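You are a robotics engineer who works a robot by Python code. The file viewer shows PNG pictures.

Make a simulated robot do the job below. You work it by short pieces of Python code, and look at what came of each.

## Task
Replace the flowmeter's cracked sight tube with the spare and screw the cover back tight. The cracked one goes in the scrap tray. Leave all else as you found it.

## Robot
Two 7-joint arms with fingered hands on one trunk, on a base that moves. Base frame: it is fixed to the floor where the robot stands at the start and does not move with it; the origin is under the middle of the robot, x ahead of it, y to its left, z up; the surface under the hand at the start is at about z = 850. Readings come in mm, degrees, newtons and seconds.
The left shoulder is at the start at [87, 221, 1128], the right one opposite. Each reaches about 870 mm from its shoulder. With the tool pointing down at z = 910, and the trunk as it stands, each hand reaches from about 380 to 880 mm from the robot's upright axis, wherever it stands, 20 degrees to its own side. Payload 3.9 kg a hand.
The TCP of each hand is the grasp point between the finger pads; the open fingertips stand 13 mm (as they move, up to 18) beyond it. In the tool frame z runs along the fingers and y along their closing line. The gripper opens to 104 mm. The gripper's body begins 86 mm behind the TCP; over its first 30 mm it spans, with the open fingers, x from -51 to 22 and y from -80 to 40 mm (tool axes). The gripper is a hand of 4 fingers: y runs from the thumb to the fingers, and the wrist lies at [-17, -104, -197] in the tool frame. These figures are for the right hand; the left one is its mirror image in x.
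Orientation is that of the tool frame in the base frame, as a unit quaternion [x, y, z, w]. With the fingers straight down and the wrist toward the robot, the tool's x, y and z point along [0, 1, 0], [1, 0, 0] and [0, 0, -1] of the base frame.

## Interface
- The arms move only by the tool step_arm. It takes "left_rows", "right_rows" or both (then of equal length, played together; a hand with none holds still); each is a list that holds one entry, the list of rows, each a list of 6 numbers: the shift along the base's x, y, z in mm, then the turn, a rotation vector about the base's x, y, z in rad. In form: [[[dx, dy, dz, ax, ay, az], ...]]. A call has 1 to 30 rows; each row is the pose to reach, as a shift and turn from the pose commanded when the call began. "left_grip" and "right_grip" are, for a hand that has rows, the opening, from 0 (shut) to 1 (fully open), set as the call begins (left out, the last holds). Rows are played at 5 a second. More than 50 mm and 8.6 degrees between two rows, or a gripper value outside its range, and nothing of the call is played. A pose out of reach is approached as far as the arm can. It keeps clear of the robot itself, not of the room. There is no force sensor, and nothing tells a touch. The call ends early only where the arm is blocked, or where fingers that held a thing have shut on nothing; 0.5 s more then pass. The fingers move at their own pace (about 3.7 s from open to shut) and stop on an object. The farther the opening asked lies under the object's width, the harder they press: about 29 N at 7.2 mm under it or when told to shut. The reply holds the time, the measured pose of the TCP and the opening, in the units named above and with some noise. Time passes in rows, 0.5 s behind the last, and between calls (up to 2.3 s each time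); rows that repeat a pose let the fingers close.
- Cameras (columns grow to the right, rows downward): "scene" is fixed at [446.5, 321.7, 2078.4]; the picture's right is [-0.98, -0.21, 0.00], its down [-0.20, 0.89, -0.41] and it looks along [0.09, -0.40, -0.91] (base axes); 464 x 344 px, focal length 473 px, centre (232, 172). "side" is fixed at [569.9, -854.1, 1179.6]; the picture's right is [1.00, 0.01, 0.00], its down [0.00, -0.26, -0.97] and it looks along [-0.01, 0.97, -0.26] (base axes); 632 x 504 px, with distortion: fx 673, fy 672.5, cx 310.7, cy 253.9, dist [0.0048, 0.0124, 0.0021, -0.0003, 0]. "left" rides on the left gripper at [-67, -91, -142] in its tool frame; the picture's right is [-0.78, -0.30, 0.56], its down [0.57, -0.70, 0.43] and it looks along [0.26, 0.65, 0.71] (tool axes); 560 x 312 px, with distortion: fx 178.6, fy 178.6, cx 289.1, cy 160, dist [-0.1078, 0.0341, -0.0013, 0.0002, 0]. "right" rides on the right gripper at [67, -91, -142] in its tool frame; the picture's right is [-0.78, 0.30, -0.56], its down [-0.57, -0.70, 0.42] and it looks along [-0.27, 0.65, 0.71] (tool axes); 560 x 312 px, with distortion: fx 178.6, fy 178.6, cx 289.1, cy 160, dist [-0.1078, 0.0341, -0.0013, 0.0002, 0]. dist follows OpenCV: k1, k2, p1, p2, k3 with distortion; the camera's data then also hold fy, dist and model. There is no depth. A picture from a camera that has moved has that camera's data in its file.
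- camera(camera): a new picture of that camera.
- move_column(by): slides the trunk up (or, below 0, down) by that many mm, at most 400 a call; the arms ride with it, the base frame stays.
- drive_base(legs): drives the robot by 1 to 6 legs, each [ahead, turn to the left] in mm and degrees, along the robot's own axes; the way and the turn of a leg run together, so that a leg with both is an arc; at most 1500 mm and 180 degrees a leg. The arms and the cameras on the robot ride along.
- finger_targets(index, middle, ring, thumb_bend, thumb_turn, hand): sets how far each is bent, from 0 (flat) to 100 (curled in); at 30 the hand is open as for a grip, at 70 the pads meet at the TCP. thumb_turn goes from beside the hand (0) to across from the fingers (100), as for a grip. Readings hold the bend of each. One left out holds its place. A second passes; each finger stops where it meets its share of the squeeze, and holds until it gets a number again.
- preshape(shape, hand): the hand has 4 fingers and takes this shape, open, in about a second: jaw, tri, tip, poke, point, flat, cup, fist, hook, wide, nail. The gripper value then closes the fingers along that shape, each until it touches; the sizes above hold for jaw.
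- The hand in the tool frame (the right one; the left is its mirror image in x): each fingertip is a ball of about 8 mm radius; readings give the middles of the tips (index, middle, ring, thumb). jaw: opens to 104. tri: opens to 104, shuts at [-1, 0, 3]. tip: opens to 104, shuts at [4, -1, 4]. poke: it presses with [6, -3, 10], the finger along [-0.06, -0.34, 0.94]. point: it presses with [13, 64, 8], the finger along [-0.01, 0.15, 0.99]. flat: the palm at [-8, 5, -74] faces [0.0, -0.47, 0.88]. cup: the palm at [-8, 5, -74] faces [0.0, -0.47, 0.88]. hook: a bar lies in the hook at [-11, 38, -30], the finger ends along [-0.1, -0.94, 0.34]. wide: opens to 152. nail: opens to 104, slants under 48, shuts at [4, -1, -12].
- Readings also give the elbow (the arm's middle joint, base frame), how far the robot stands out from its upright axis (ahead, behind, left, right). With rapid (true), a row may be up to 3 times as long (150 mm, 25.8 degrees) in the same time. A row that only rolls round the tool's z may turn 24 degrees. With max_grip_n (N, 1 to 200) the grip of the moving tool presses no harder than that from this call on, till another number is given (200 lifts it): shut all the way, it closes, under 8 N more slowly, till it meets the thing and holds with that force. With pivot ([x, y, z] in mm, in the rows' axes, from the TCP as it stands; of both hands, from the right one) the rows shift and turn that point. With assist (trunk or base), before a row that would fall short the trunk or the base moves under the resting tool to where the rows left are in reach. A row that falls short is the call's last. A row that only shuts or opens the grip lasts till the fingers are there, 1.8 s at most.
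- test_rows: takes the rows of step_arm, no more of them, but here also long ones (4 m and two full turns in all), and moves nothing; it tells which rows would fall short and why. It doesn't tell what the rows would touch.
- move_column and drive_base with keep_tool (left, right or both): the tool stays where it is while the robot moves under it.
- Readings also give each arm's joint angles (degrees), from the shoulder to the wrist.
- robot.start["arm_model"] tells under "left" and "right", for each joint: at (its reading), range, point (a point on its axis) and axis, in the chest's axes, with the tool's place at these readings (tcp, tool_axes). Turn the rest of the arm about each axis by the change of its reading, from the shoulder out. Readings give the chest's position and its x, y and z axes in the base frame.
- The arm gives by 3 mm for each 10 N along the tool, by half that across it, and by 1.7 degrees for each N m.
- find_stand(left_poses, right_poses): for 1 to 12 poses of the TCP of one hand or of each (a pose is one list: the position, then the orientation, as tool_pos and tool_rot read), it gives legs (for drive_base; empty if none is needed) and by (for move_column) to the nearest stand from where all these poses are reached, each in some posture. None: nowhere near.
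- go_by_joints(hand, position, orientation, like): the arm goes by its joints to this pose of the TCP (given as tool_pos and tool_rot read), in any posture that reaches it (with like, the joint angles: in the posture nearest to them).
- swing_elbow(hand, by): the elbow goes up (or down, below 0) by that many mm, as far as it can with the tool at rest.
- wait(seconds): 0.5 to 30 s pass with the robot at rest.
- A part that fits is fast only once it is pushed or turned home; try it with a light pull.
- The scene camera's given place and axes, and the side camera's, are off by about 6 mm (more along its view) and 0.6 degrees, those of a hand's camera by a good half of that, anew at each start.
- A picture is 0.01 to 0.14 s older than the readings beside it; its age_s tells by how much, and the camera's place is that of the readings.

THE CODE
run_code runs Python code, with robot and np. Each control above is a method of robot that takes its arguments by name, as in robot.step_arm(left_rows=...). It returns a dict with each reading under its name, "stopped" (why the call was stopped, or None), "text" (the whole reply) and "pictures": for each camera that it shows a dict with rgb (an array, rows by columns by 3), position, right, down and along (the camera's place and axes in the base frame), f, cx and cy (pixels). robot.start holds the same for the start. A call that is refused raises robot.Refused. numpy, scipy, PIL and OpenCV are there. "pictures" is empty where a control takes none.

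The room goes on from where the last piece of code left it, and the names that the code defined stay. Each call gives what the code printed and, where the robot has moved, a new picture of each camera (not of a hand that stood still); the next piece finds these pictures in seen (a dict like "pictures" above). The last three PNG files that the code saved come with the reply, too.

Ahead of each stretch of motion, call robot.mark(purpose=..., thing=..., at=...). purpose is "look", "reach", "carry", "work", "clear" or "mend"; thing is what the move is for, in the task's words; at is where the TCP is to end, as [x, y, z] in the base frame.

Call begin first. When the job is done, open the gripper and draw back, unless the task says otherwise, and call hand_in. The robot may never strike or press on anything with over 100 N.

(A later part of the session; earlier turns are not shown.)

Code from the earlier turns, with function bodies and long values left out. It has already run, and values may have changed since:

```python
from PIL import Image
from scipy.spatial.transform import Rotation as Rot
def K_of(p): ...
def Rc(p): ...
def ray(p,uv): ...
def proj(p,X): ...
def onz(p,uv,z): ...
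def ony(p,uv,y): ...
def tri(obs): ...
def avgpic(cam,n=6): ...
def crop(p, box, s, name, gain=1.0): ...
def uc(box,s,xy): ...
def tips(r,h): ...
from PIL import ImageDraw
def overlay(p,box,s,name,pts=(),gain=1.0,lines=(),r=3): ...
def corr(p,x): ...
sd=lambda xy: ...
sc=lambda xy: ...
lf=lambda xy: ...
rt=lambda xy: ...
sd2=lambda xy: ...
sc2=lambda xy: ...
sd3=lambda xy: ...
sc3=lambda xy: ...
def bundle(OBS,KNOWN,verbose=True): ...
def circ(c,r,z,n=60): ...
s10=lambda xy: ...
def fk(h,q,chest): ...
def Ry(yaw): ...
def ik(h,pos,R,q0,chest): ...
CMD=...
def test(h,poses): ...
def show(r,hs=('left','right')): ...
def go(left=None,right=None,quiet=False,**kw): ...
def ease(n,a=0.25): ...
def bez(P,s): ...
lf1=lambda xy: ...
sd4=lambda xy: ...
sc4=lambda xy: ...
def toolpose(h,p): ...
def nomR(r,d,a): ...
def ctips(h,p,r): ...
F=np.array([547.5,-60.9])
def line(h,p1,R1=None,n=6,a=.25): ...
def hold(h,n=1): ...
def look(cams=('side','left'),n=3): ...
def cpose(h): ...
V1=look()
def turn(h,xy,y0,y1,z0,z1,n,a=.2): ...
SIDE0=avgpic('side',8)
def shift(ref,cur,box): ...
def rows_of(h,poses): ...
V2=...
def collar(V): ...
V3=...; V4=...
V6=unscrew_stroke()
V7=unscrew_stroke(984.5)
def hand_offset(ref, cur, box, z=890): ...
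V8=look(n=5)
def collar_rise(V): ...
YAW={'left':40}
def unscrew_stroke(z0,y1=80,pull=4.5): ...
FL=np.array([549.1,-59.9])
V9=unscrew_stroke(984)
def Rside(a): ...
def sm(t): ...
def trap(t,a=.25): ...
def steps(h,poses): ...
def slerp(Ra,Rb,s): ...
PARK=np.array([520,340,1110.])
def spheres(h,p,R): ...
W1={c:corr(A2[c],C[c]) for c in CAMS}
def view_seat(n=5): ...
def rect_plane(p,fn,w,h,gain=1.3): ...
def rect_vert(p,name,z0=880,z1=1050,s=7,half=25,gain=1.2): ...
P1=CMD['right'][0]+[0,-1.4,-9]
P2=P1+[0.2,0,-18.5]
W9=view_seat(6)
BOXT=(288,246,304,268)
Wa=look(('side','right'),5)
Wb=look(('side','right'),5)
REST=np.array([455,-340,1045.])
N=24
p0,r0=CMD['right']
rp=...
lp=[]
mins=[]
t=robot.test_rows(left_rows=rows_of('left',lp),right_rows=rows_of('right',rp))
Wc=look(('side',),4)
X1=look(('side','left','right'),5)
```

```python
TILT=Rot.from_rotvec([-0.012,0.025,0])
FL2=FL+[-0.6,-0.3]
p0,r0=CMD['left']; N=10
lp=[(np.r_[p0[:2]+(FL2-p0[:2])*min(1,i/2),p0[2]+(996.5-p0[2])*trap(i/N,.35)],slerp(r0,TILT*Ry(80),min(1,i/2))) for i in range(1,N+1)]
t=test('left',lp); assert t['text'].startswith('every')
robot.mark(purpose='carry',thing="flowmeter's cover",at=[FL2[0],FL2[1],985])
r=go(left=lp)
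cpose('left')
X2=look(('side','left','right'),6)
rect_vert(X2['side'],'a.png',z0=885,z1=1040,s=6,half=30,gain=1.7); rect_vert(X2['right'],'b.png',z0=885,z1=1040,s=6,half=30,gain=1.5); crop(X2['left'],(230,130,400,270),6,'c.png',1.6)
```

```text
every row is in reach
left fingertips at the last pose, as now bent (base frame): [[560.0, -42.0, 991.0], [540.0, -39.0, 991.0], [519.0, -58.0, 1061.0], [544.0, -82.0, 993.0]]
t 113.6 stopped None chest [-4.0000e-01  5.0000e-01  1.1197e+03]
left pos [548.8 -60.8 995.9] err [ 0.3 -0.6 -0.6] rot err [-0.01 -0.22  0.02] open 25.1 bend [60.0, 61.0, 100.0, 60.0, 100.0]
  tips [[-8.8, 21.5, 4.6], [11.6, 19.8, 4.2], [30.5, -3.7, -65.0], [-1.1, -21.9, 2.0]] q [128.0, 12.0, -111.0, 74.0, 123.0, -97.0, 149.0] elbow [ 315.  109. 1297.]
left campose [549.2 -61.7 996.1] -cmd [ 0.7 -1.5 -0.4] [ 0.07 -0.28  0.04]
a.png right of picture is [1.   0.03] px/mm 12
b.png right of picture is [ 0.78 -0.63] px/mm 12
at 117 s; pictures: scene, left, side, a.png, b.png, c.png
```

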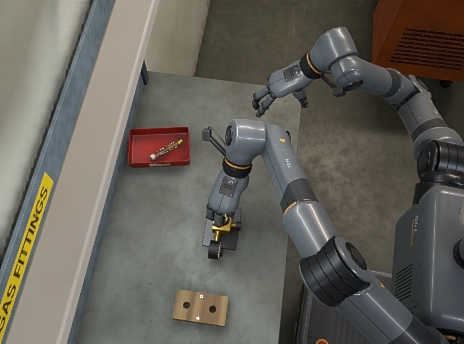

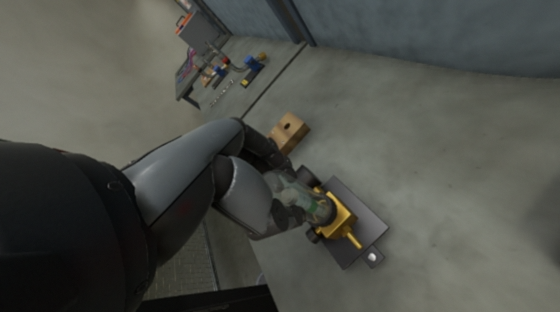

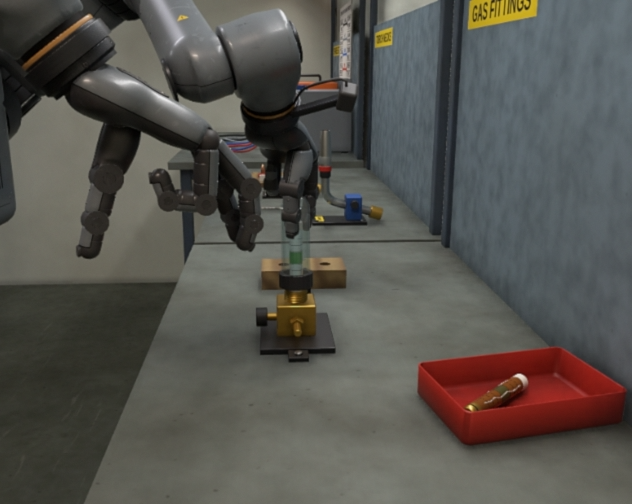

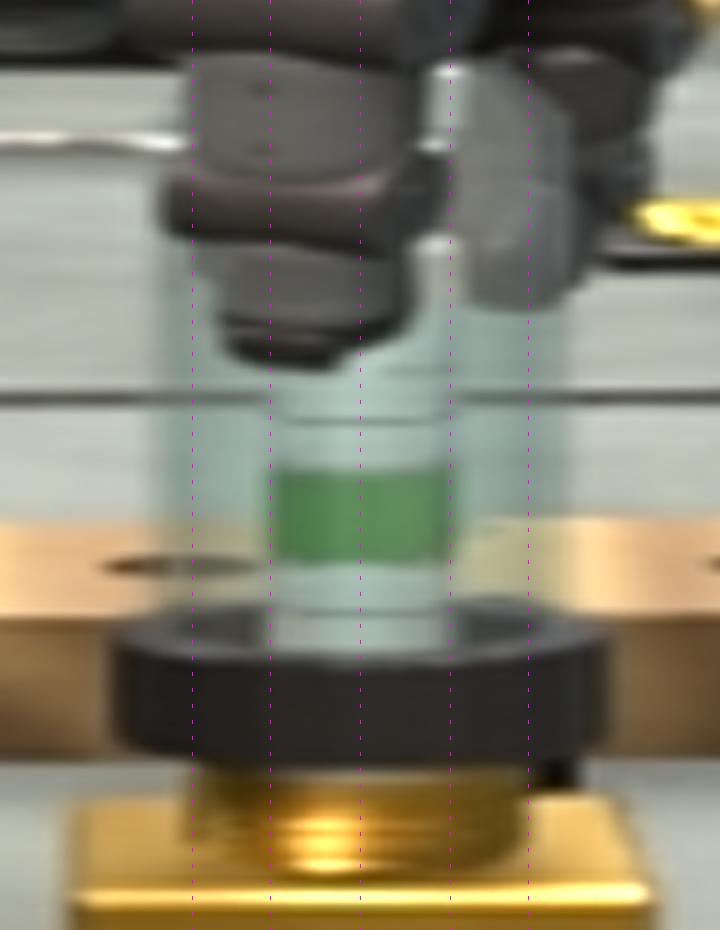

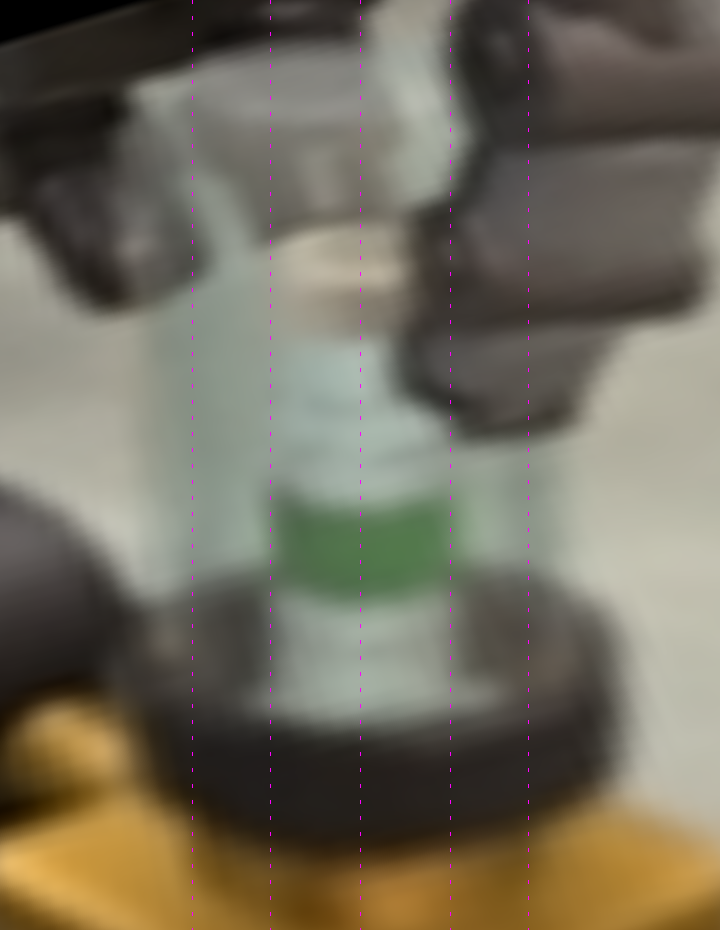

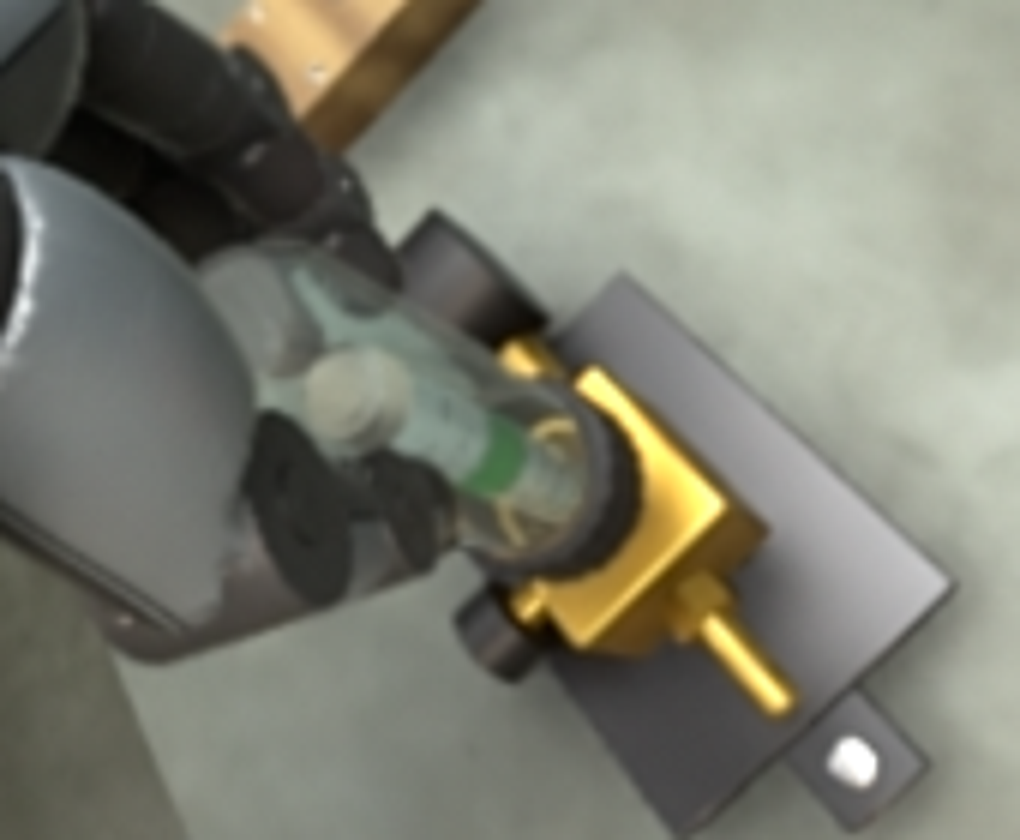

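```python
collar_rise(X2)
robot.mark(purpose='carry',thing="flowmeter's cover",at=[FL2[0],FL2[1],983])
FL2=FL2+[-0.2,0]
r=go(left=line('left',np.r_[FL2,983],n=5))
cpose('left')
X3=look(('side','left','right'),4); collar_rise(X3)
rect_vert(X3['side'],'a.png',z0=885,z1=1040,s=6,half=30,gain=1.7); rect_vert(X3['right'],'b.png',z0=885,z1=1040,s=6,half=30,gain=1.5); crop(X3['left'],(230,130,400,270),6,'c.png',1.6)
```

```text
collar rise mm 16.6 dx px 0.07 12.7
t 118.4 stopped None chest [-0.0000e+00  1.0000e-01  1.1206e+03]
left pos [547.8 -60.4 982.9] err [-0.5 -0.2 -0.1] rot err [ 0.21 -0.35  0.02] open 25.0 bend [61.0, 61.0, 100.0, 60.0, 100.0]
  tips [[-8.5, 21.0, 2.8], [11.4, 20.6, 3.5], [30.5, -3.7, -65.0], [-1.1, -21.9, 2.0]] q [128.0, 11.0, -112.0, 74.0, 122.0, -96.0, 150.0] elbow [ 320.  109. 1293.]
left campose [549.1 -61.6 982.8] -cmd [ 0.8 -1.4 -0.2] [ 0.32 -0.32  0.09]
collar rise mm 5.86 dx px -0.16 8.5
a.png right of picture is [1.   0.03] px/mm 12
b.png right of picture is [ 0.78 -0.63] px/mm 12
at 120 s; pictures: scene, left, side, a.png, b.png, c.png
```

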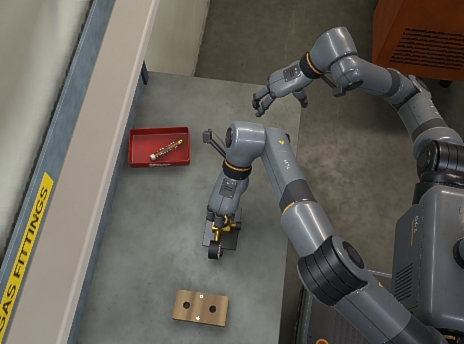

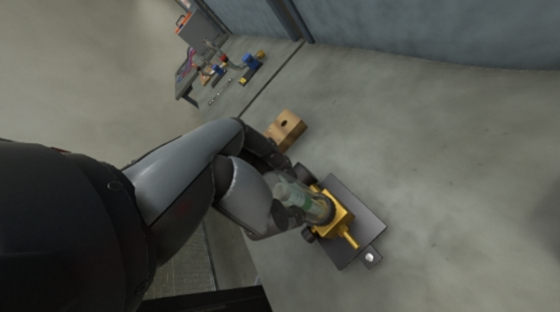

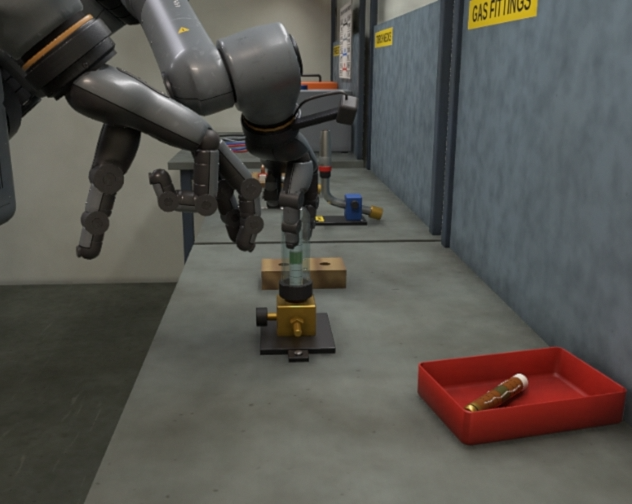

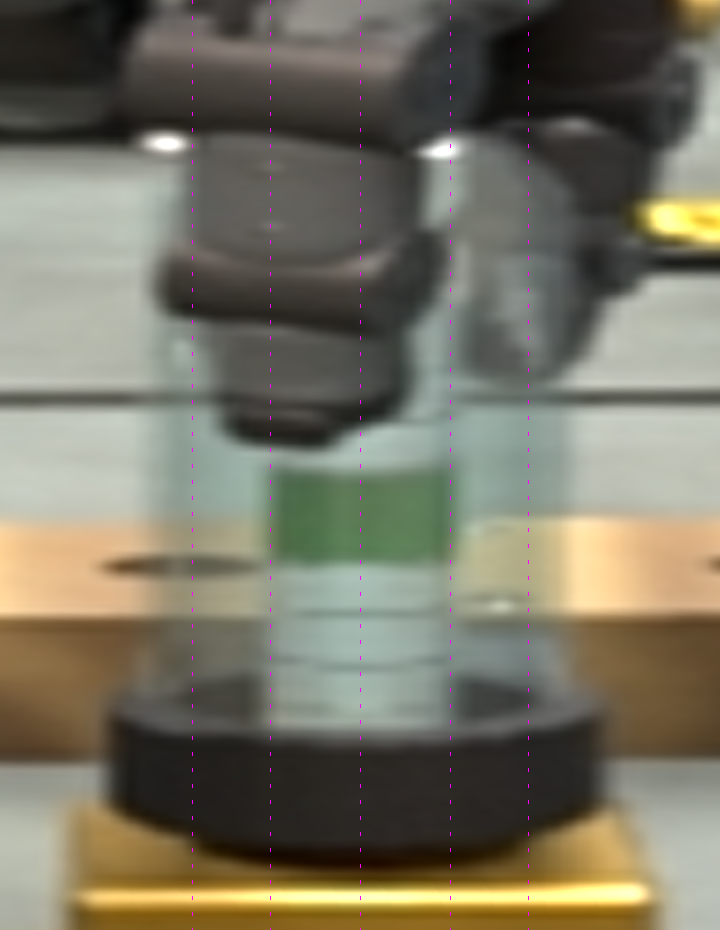

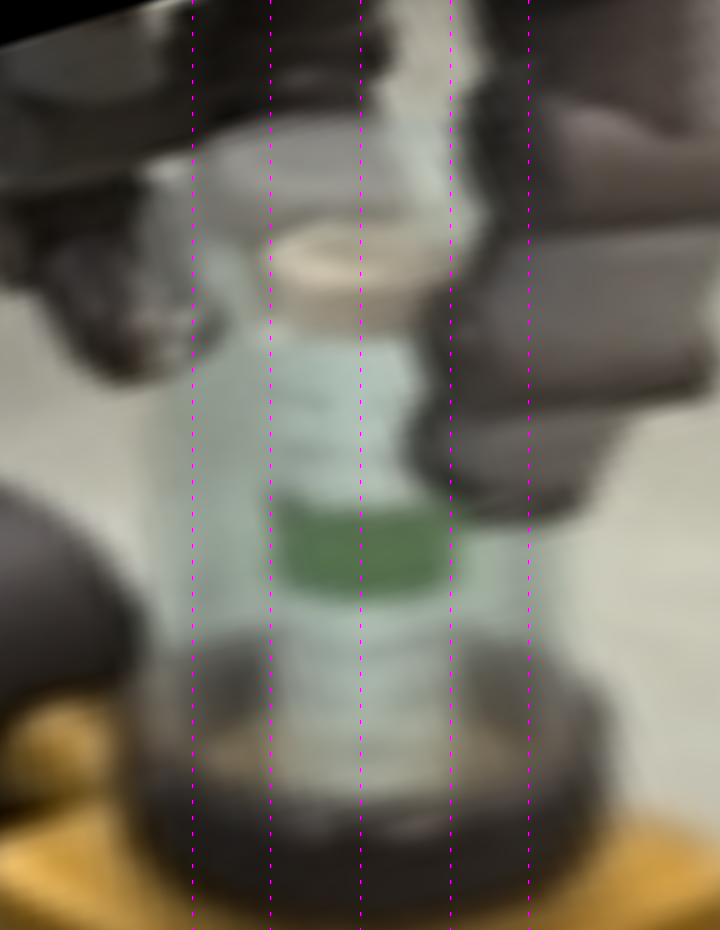

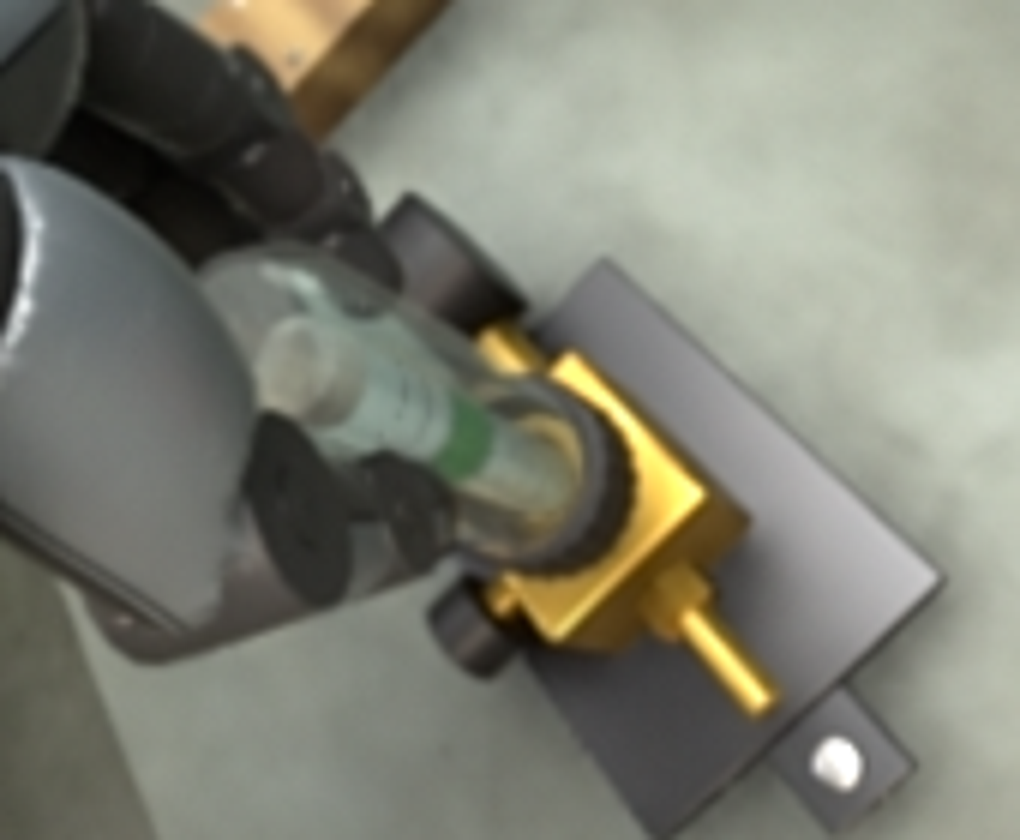

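```python
def strip(ps,name,z0=885,z1=945,s=6,half=26):
    ims=[]
    for p in ps:
        q=dict(X3['side']); q['rgb']=p['rgb']
        im=rect_plane(q,lambda u,v:np.c_[F[0]+u/s-half,np.full(len(u),F[1]),z1-v/(2*s)],2*half*s,(z1-z0)*2*s,2.2)
        ims.append(im)
    im=Image.fromarray(np.hstack(ims)); d=ImageDraw.Draw(im)
    for z in range(z0,z1,5):
        y=(z1-z)*2*s; d.text((0,y-10),str(z),fill=(255,255,0))
        for x in range(0,im.width,12): d.line([(x,y),(x+2,y)],fill=(255,0,255))
    im.save(name)
def rim(p):
    from scipy.ndimage import map_coordinates
    g=np.asarray(p['rgb'],float).mean(2)[:,293:299].mean(1)
    ys=np.arange(270,296,.05); v=map_coordinates(g,[ys],order=3)
    dark=np.min(v); i=np.argmax(v<dark+12); return round(ys[i],2)
for n,p in [('start',SIDE0),('V2',V2['side']),('V4',V4['side']),('V6',V6['side']),('V7',V7['side']),('V8',V8['side']),('V9',V9['side']),('X2',X2['side']),('X3',X3['side'])]: print(n,rim(p))
strip([SIDE0,V7['side'],V8['side'],X3['side'],V9['side']],'a.png')
```

```text
start 291.75
V2 291.0
V4 290.1
V6 289.35
V7 288.25
V8 287.55
V9 284.45
X2 277.2
X3 287.15
at 120 s; pictures: a.png
```

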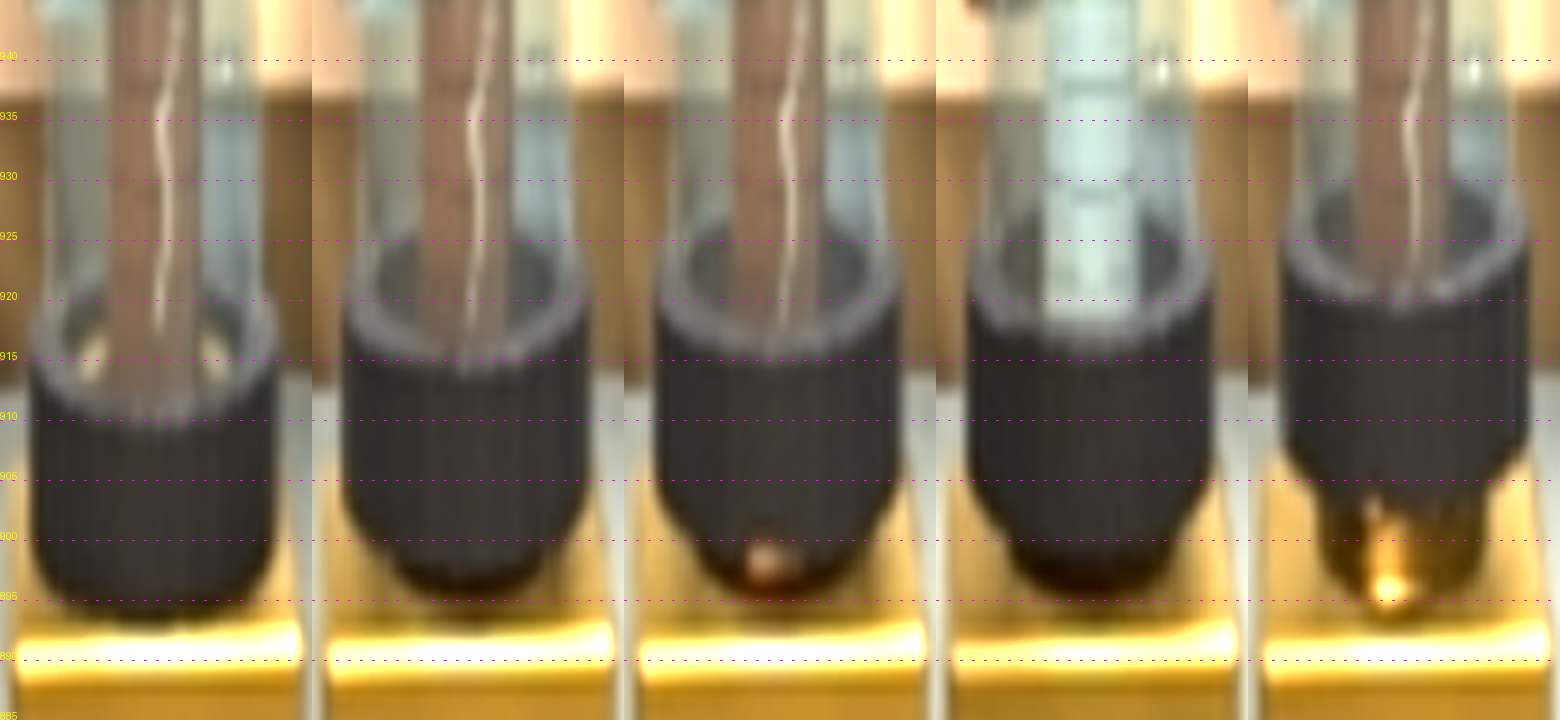

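```python
p0,r0=CMD['left']; N=22
lp=[(np.r_[FL2,981.2],r0)]+[(np.r_[FL2+(FL-FL2)*s,981.2-1.4*s],Rot.from_euler('z',-230*s,degrees=True)*r0) for s in ease(N,.2)]
print(steps('left',lp))
t=test('left',lp); assert t['text'].startswith('every')
robot.mark(purpose='work',thing="flowmeter's cover",at=[FL[0],FL[1],979.8])
try:
    r=go(left=lp)
except robot.Refused as e:
    print('refused',e)
else:
    YAW['left']=-150
    cpose('left')
    X4=look(('side','left','right'),4); print('rise',(291.75-rim(X4['side']))*1.37)
    strip([SIDE0,V7['side'],X3['side'],X4['side']],'a.png'); rect_vert(X4['side'],'b.png',z0=885,z1=1040,s=6,half=30,gain=1.7); crop(X4['left'],(230,130,400,270),6,'c.png',1.6)
```

```text
(np.float64(1.8), np.float64(13.1))
every row is in reach
left fingertips at the last pose, as now bent (base frame): [[527.0, -62.0, 975.0], [537.0, -80.0, 975.0], [565.0, -83.0, 1044.0], [567.0, -49.0, 977.0]]
t 127.5 stopped None chest [-1.0000e-01  1.0000e-01  1.1214e+03]
left pos [548.4 -60.4 980.5] err [-0.7 -0.5  0.7] rot err [-0.3   0.02 -0.01] open 25.1 bend [61.0, 61.0, 100.0, 60.0, 100.0]
  tips [[-8.8, 20.7, 3.4], [11.4, 20.1, 4.1], [30.5, -3.7, -65.0], [-0.6, -22.2, 2.3]] q [96.0, 24.0, -71.0, 59.0, 132.0, -97.0, -92.0] elbow [ 378.  214. 1180.]
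left campose [546.7 -60.5 981.1] -cmd [-2.4 -0.6  1.3] [-0.28  0.19 -0.01]
rise 5.617000000000032
b.png right of picture is [1.   0.03] px/mm 12
at 130 s; pictures: scene, left, side, a.png, b.png, c.png
```

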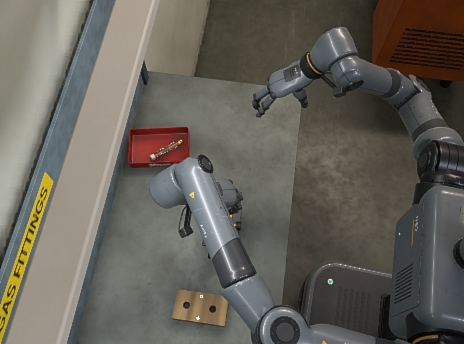

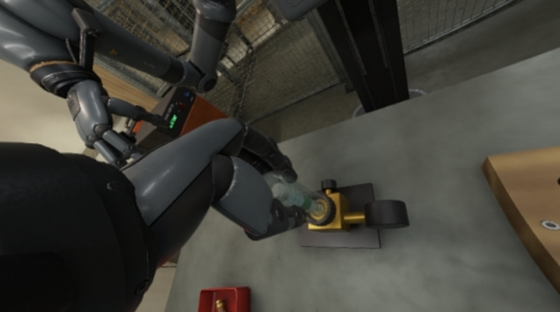

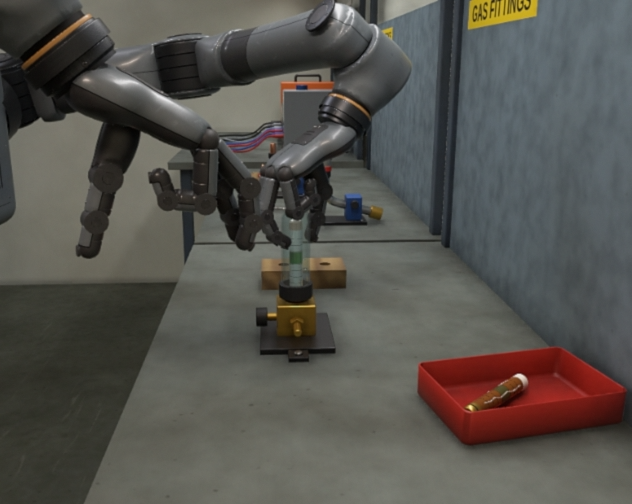

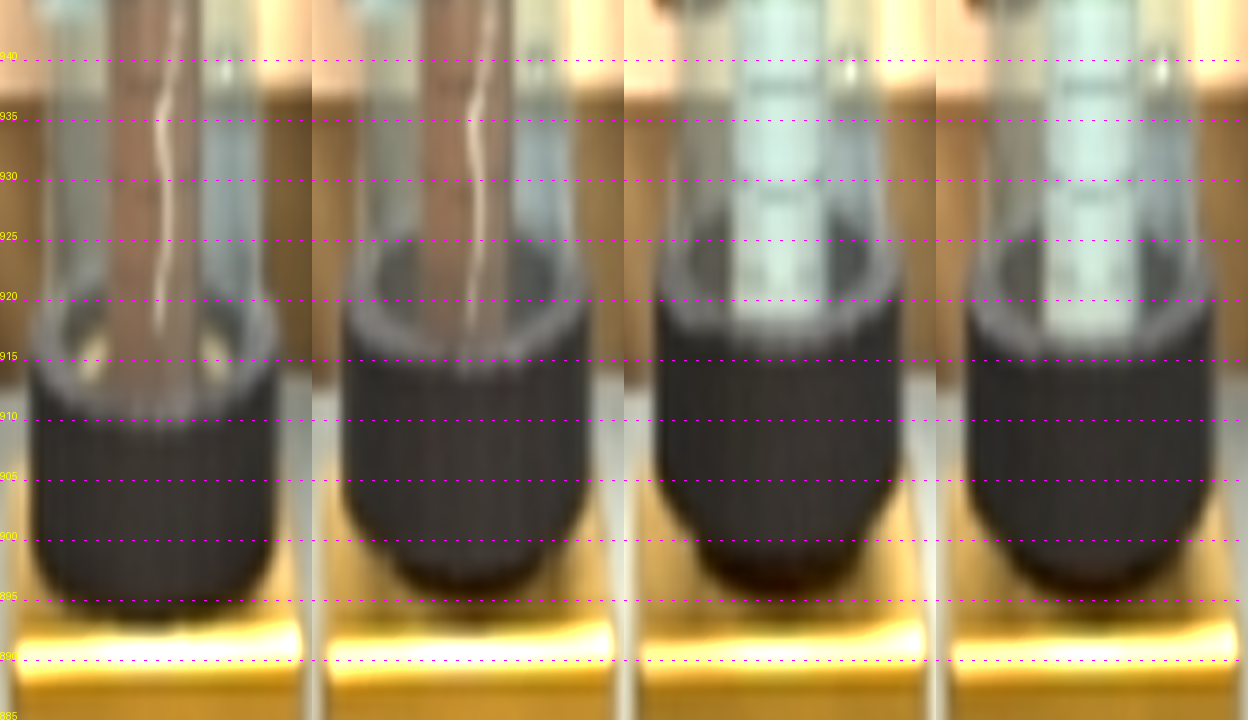

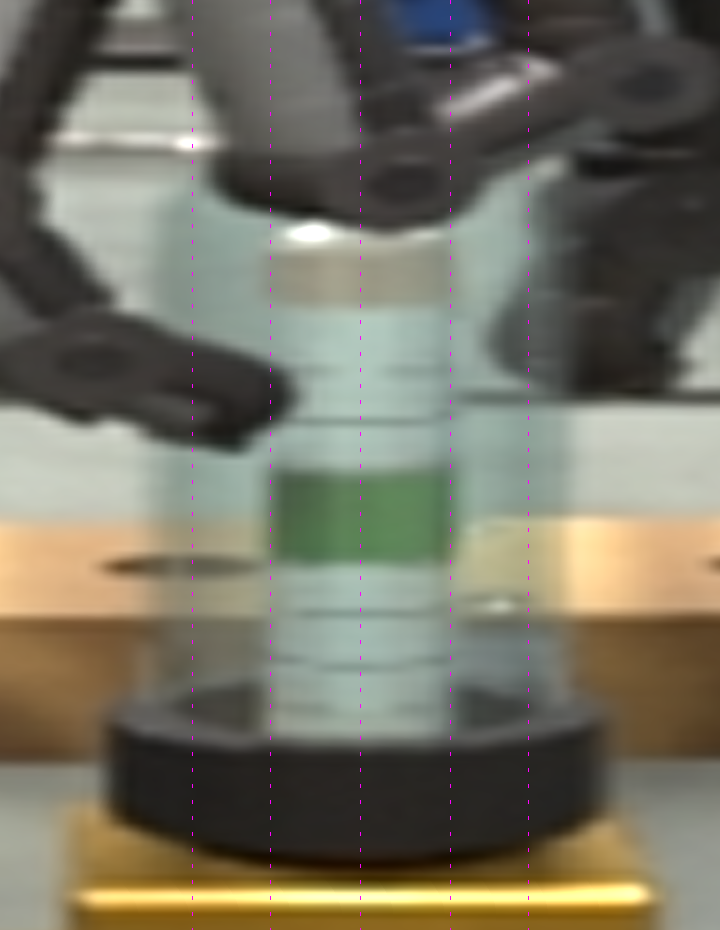

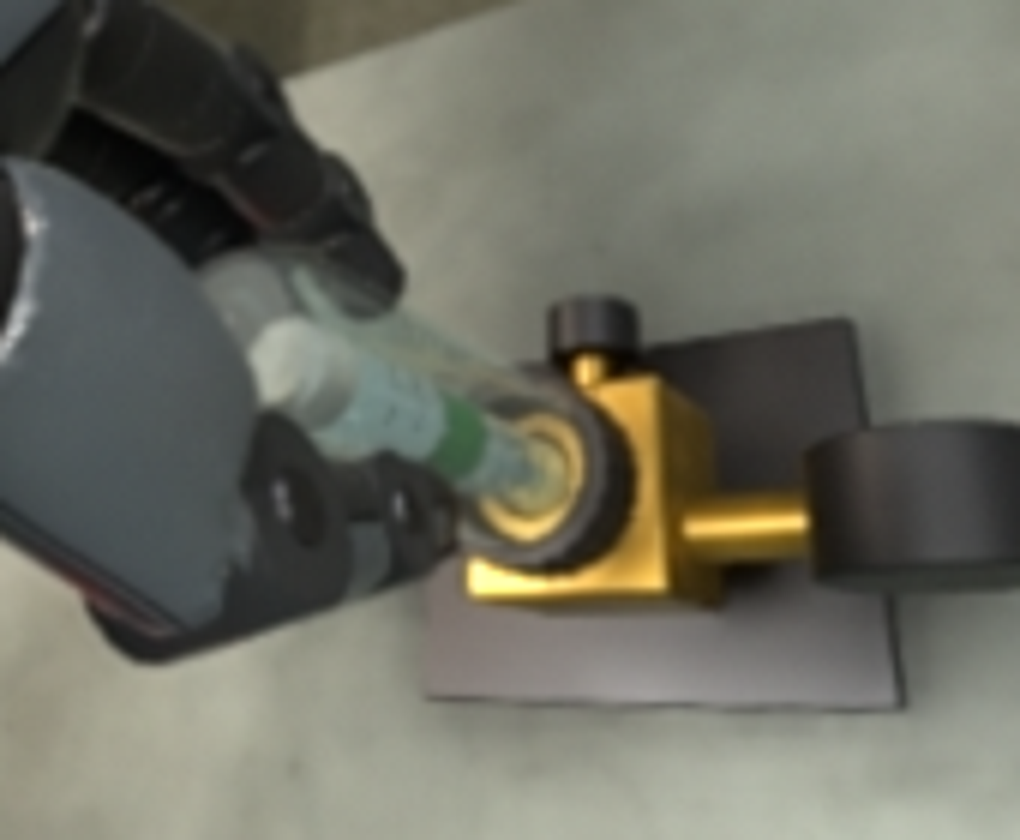

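```python
def screw_stroke(z0,y0=80,y1=-150,sink=2.0,n=20,pre=None):
    p0,r0=CMD['left']; ya=YAW['left']
    E=Ry(ya).inv()*r0   # left-over lean, in tool axes
    m=int(np.ceil(abs(y0-ya)/14))
    poses=hold('left')+[(np.r_[FL,p0[2]+(z0-p0[2])*s],Ry(ya+(y0-ya)*s)*Rot.from_rotvec(E.as_rotvec()*(1-min(1,(i+1)/2)))) for i,s in enumerate(ease(m,.2))]
    t=test('left',poses); assert t['text'].startswith('every')
    robot.mark(purpose='reach',thing="flowmeter's cover",at=[FL[0],FL[1],z0])
    r=go(left=poses,left_grip=0.48,max_grip_n=200); assert not r['stopped']; YAW['left']=y0
    V=look(('side',),4); print('free rise',(291.75-rim(V['side']))*1.37); collar_rise(V)
    go(left=hold('left'),left_grip=0.0)
    Vg=look(('side','left','right'),4)
    poses=turn('left',FL,y0,y1,z0,z0-sink,n)
    t=test('left',poses); assert t['text'].startswith('every')
    robot.mark(purpose='work',thing="flowmeter's cover",at=[FL[0],FL[1],z0-sink])
    r=go(left=poses); YAW['left']=y1
    V=look(('side','left','right'),4); print('rise',(291.75-rim(V['side']))*1.37); collar_rise(V)
    return Vg,V,r
collar_rise(X4)
X5g,X5,r=screw_stroke(982)
if not r['stopped'] and rim(X5['side'])>rim(X4['side'])+0.5:
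    X6g,X6,r=screw_stroke(980.5)
    strip([SIDE0,V4['side'],X4['side'],X5['side'],X6['side']],'a.png'); crop(X6['left'],(230,130,400,270),6,'c.png',1.6)
```

```text
collar rise mm 4.3 dx px -0.17 8.0
every row is in reach
left fingertips at the last pose, as now bent (base frame): [[561.0, -42.0, 977.0], [541.0, -39.0, 976.0], [518.0, -59.0, 1045.0], [544.0, -83.0, 978.0]]
t 137.0 stopped None chest [ 4.0000e-01 -4.0000e-01  1.1211e+03]
left pos [547.6 -61.4 980.2] err [-1.5 -1.5 -1.8] rot err [0.   0.   0.13] open 50.2 bend [51.0, 51.0, 95.0, 50.0, 100.0]
  tips [[-10.0, 32.2, 3.9], [11.0, 34.1, 4.2], [29.7, -7.4, -54.2], [0.1, -33.3, 2.4]] q [129.0, 10.0, -113.0, 75.0, 123.0, -94.0, 151.0] elbow [ 314.  107. 1293.]
free rise 5.411499999999985
collar rise mm 4.85 dx px -0.13 8.6
t 140.1 stopped None chest [-2.0000e-01 -9.0000e-01  1.1213e+03]
left pos [547.4 -61.6 980.3] err [-1.7 -1.7 -1.7] rot err [0.   0.   0.02] open 24.8 bend [60.0, 61.0, 100.0, 60.0, 100.0]
  tips [[-9.2, 21.2, 3.1], [10.9, 19.7, 3.6], [30.0, -7.0, -62.7], [0.6, -23.2, 3.0]] q [129.0, 10.0, -113.0, 75.0, 123.0, -94.0, 151.0] elbow [ 315.  104. 1299.]
every row is in reach
left fingertips at the last pose, as now bent (base frame): [[526.0, -63.0, 974.0], [536.0, -80.0, 974.0], [568.0, -84.0, 1042.0], [568.0, -49.0, 975.0]]
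t 146.6 stopped None chest [   1.2   -1.9 1120.6]
left pos [549.6 -60.5 978.6] err [ 0.5 -0.6 -1.4] rot err [-0.24  0.27 -0.  ] open 24.1 bend [60.0, 61.0, 100.0, 60.0, 100.0]
  tips [[-9.2, 21.2, 3.1], [10.9, 19.7, 3.6], [30.0, -3.5, -63.6], [-2.3, -23.2, 3.3]] q [95.0, 22.0, -71.0, 56.0, 132.0, -99.0, -92.0] elbow [ 380.  203. 1176.]
rise 3.9045000000000316
collar rise mm 3.22 dx px -0.05 8.1
every row is in reach
left fingertips at the last pose, as now bent (base frame): [[561.0, -41.0, 975.0], [541.0, -39.0, 975.0], [518.0, -59.0, 1043.0], [544.0, -83.0, 976.0]]
t 154.3 stopped None chest [7.0000e-01 3.0000e-01 1.1199e+03]
left pos [547.7 -60.  980.3] err [-1.4 -0.1 -0.2] rot err [0.13 0.22 0.13] open 50.1 bend [51.0, 51.0, 95.0, 51.0, 100.0]
  tips [[-9.7, 31.8, 4.2], [10.8, 33.7, 4.1], [30.6, -7.7, -53.9], [0.5, -34.0, 2.9]] q [127.0, 11.0, -111.0, 76.0, 121.0, -96.0, 152.0] elbow [ 318.  109. 1293.]
free rise 3.6989999999999847
collar rise mm 3.38 dx px 0.01 8.7
t 157.0 stopped None chest [7.0000e-01 2.0000e-01 1.1199e+03]
left pos [549.7 -60.6 980.4] err [ 0.6 -0.7 -0.1] rot err [0.13 0.22 0.02] open 25.8 bend [60.0, 62.0, 99.0, 60.0, 100.0]
  tips [[-8.7, 21.4, 3.8], [11.1, 19.1, 3.0], [30.2, -7.9, -58.5], [0.8, -24.2, 2.4]] q [127.0, 11.0, -111.0, 76.0, 121.0, -96.0, 152.0] elbow [ 319.  112. 1292.]
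every row is in reach
left fingertips at the last pose, as now bent (base frame): [[526.0, -63.0, 973.0], [537.0, -79.0, 974.0], [568.0, -84.0, 1041.0], [569.0, -48.0, 974.0]]
t 164.0 stopped None chest [2.0000e-01 0.0000e+00 1.1205e+03]
left pos [549.2 -61.2 977.6] err [ 0.1 -1.3 -0.9] rot err [ 0.06  0.1  -0.16] open 24.8 bend [60.0, 62.0, 100.0, 60.0, 100.0]
  tips [[-8.7, 21.4, 3.8], [11.1, 19.1, 3.0], [29.8, -4.0, -64.3], [1.0, -22.7, 2.1]] q [95.0, 22.0, -70.0, 56.0, 131.0, -99.0, -92.0] elbow [ 376.  205. 1174.]
rise 2.3975
collar rise mm 1.82 dx px 0.01 7.4
at 166 s; pictures: scene, left, side, a.png, c.png
```

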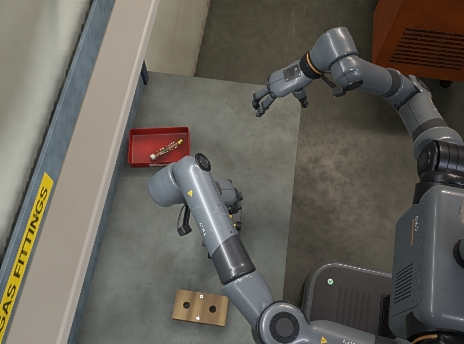

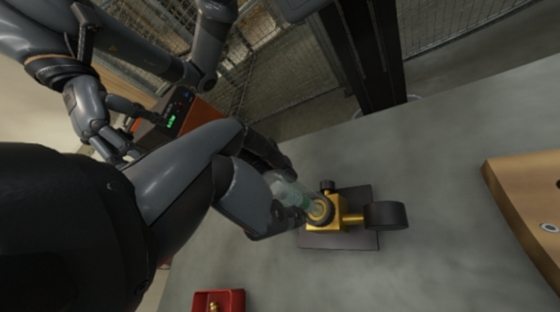

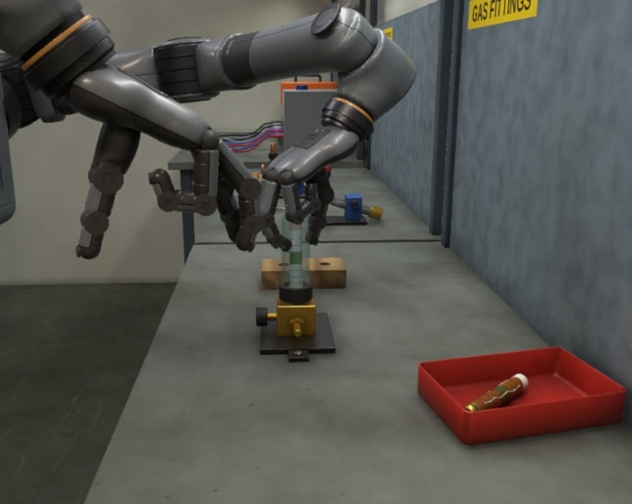

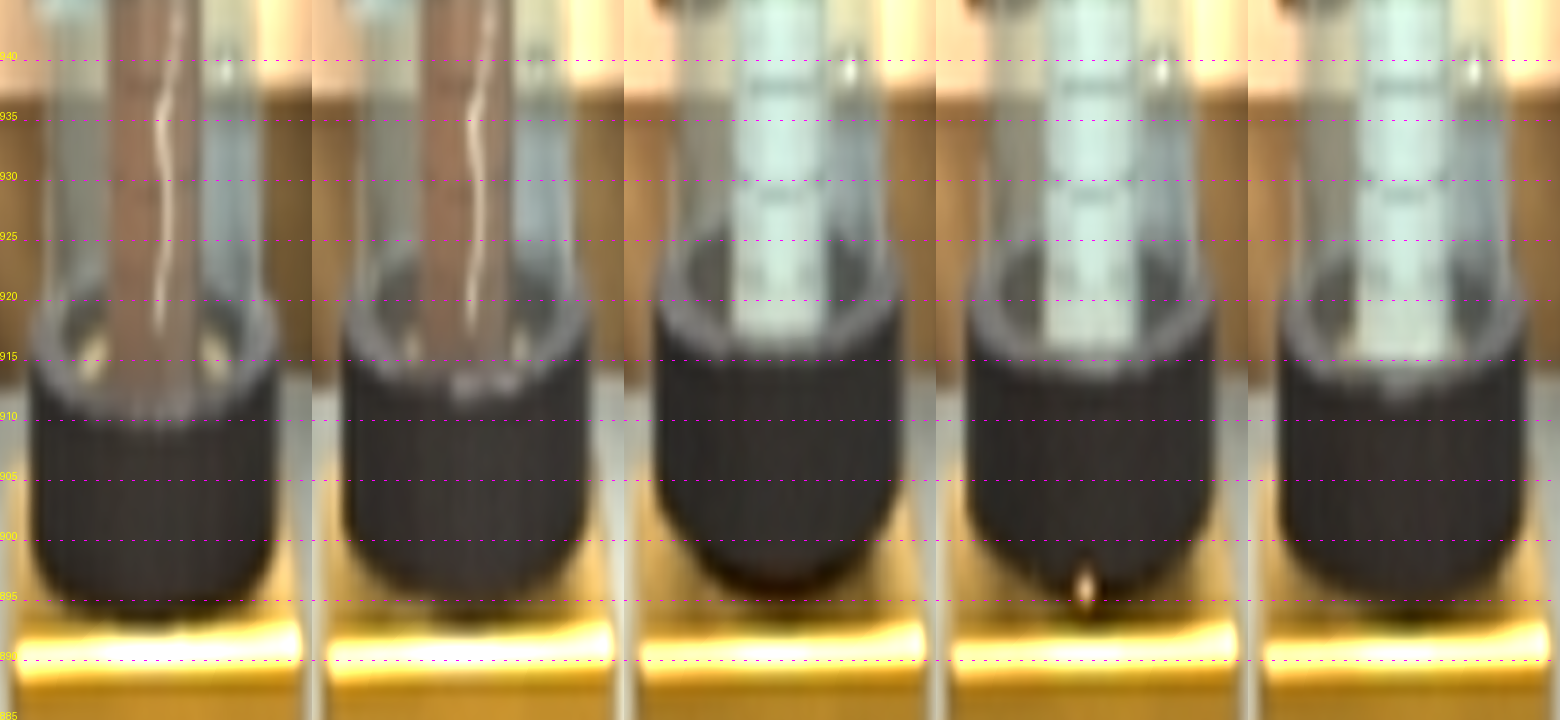

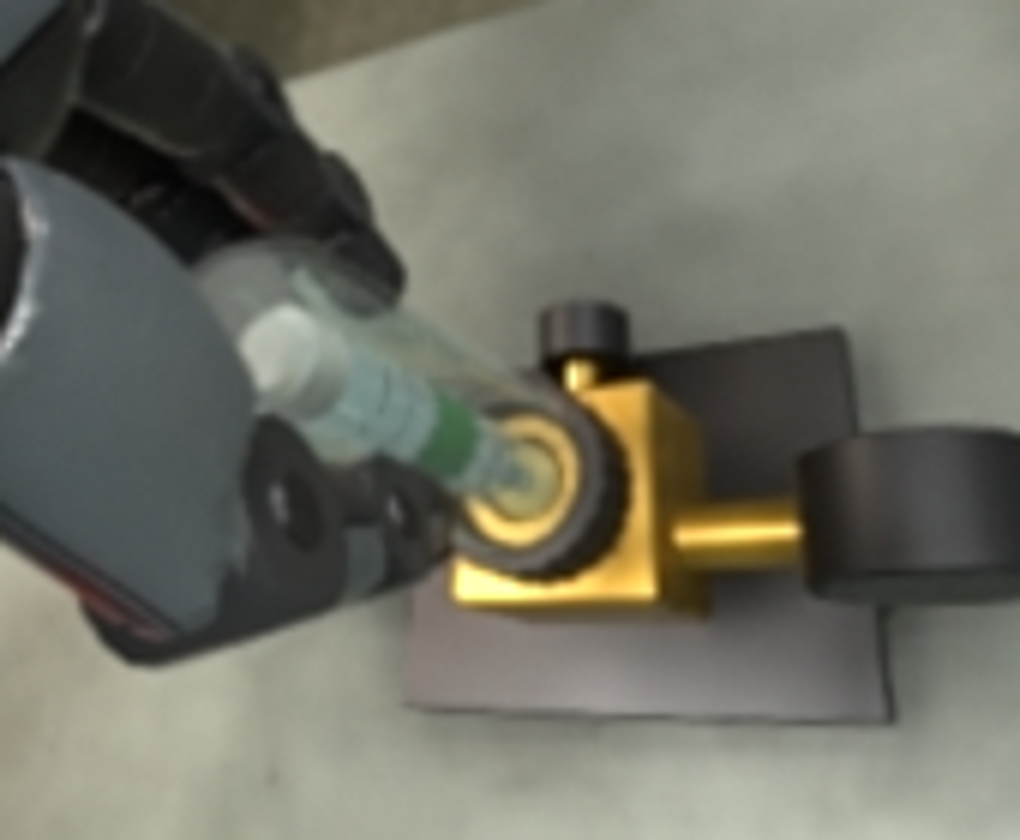

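```python
X7g,X7,r=screw_stroke(979)
strip([SIDE0,V1['side'],V3['side'],X6['side'],X7['side']],'a.png'); crop(X7['left'],(230,130,400,270),6,'c.png',1.6)
```

```text
every row is in reach
left fingertips at the last pose, as now bent (base frame): [[561.0, -41.0, 973.0], [541.0, -39.0, 974.0], [518.0, -59.0, 1041.0], [544.0, -83.0, 975.0]]
t 173.2 stopped None chest [-4.0000e-01 -1.2000e+00  1.1191e+03]
left pos [549.  -60.4 976.3] err [-0.1 -0.5 -2.7] rot err [-0.13 -0.22  0.13] open 50.1 bend [51.0, 51.0, 95.0, 50.0, 100.0]
  tips [[-10.0, 33.3, 3.5], [11.1, 32.4, 2.7], [30.4, -7.3, -54.0], [0.5, -34.7, 2.5]] q [127.0, 12.0, -111.0, 76.0, 120.0, -96.0, 152.0] elbow [ 322.  112. 1293.]
free rise 2.3289999999999846
collar rise mm 1.9 dx px 0.13 7.7
t 176.1 stopped None chest [-3.0000e-01 -1.1000e+00  1.1191e+03]
left pos [549.  -60.7 975.9] err [-0.1 -0.8 -3.1] rot err [-0.01 -0.11  0.02] open 26.8 bend [60.0, 62.0, 99.0, 60.0, 100.0]
  tips [[-9.4, 21.4, 4.0], [11.1, 19.2, 3.4], [30.7, -6.4, -59.6], [0.3, -23.4, 2.8]] q [127.0, 12.0, -111.0, 76.0, 120.0, -96.0, 152.0] elbow [ 322.  112. 1293.]
every row is in reach
left fingertips at the last pose, as now bent (base frame): [[526.0, -62.0, 971.0], [537.0, -79.0, 971.0], [567.0, -84.0, 1040.0], [568.0, -49.0, 972.0]]
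t 182.6 stopped None chest [ 7.0000e-01 -1.2000e+00  1.1214e+03]
left pos [547.3 -61.9 976.1] err [-1.8 -2.  -0.9] rot err [-0.3   0.17 -0.  ] open 23.2 bend [60.0, 62.0, 100.0, 60.0, 100.0]
  tips [[-8.4, 20.3, 3.4], [10.9, 18.9, 3.7], [30.4, -4.5, -64.8], [-0.6, -22.8, 2.5]] q [95.0, 23.0, -72.0, 56.0, 132.0, -98.0, -92.0] elbow [ 382.  205. 1179.]
rise 0.7535000000000156
collar rise mm 0.65 dx px -0.08 4.9
at 185 s; pictures: scene, side, a.png, c.png
```

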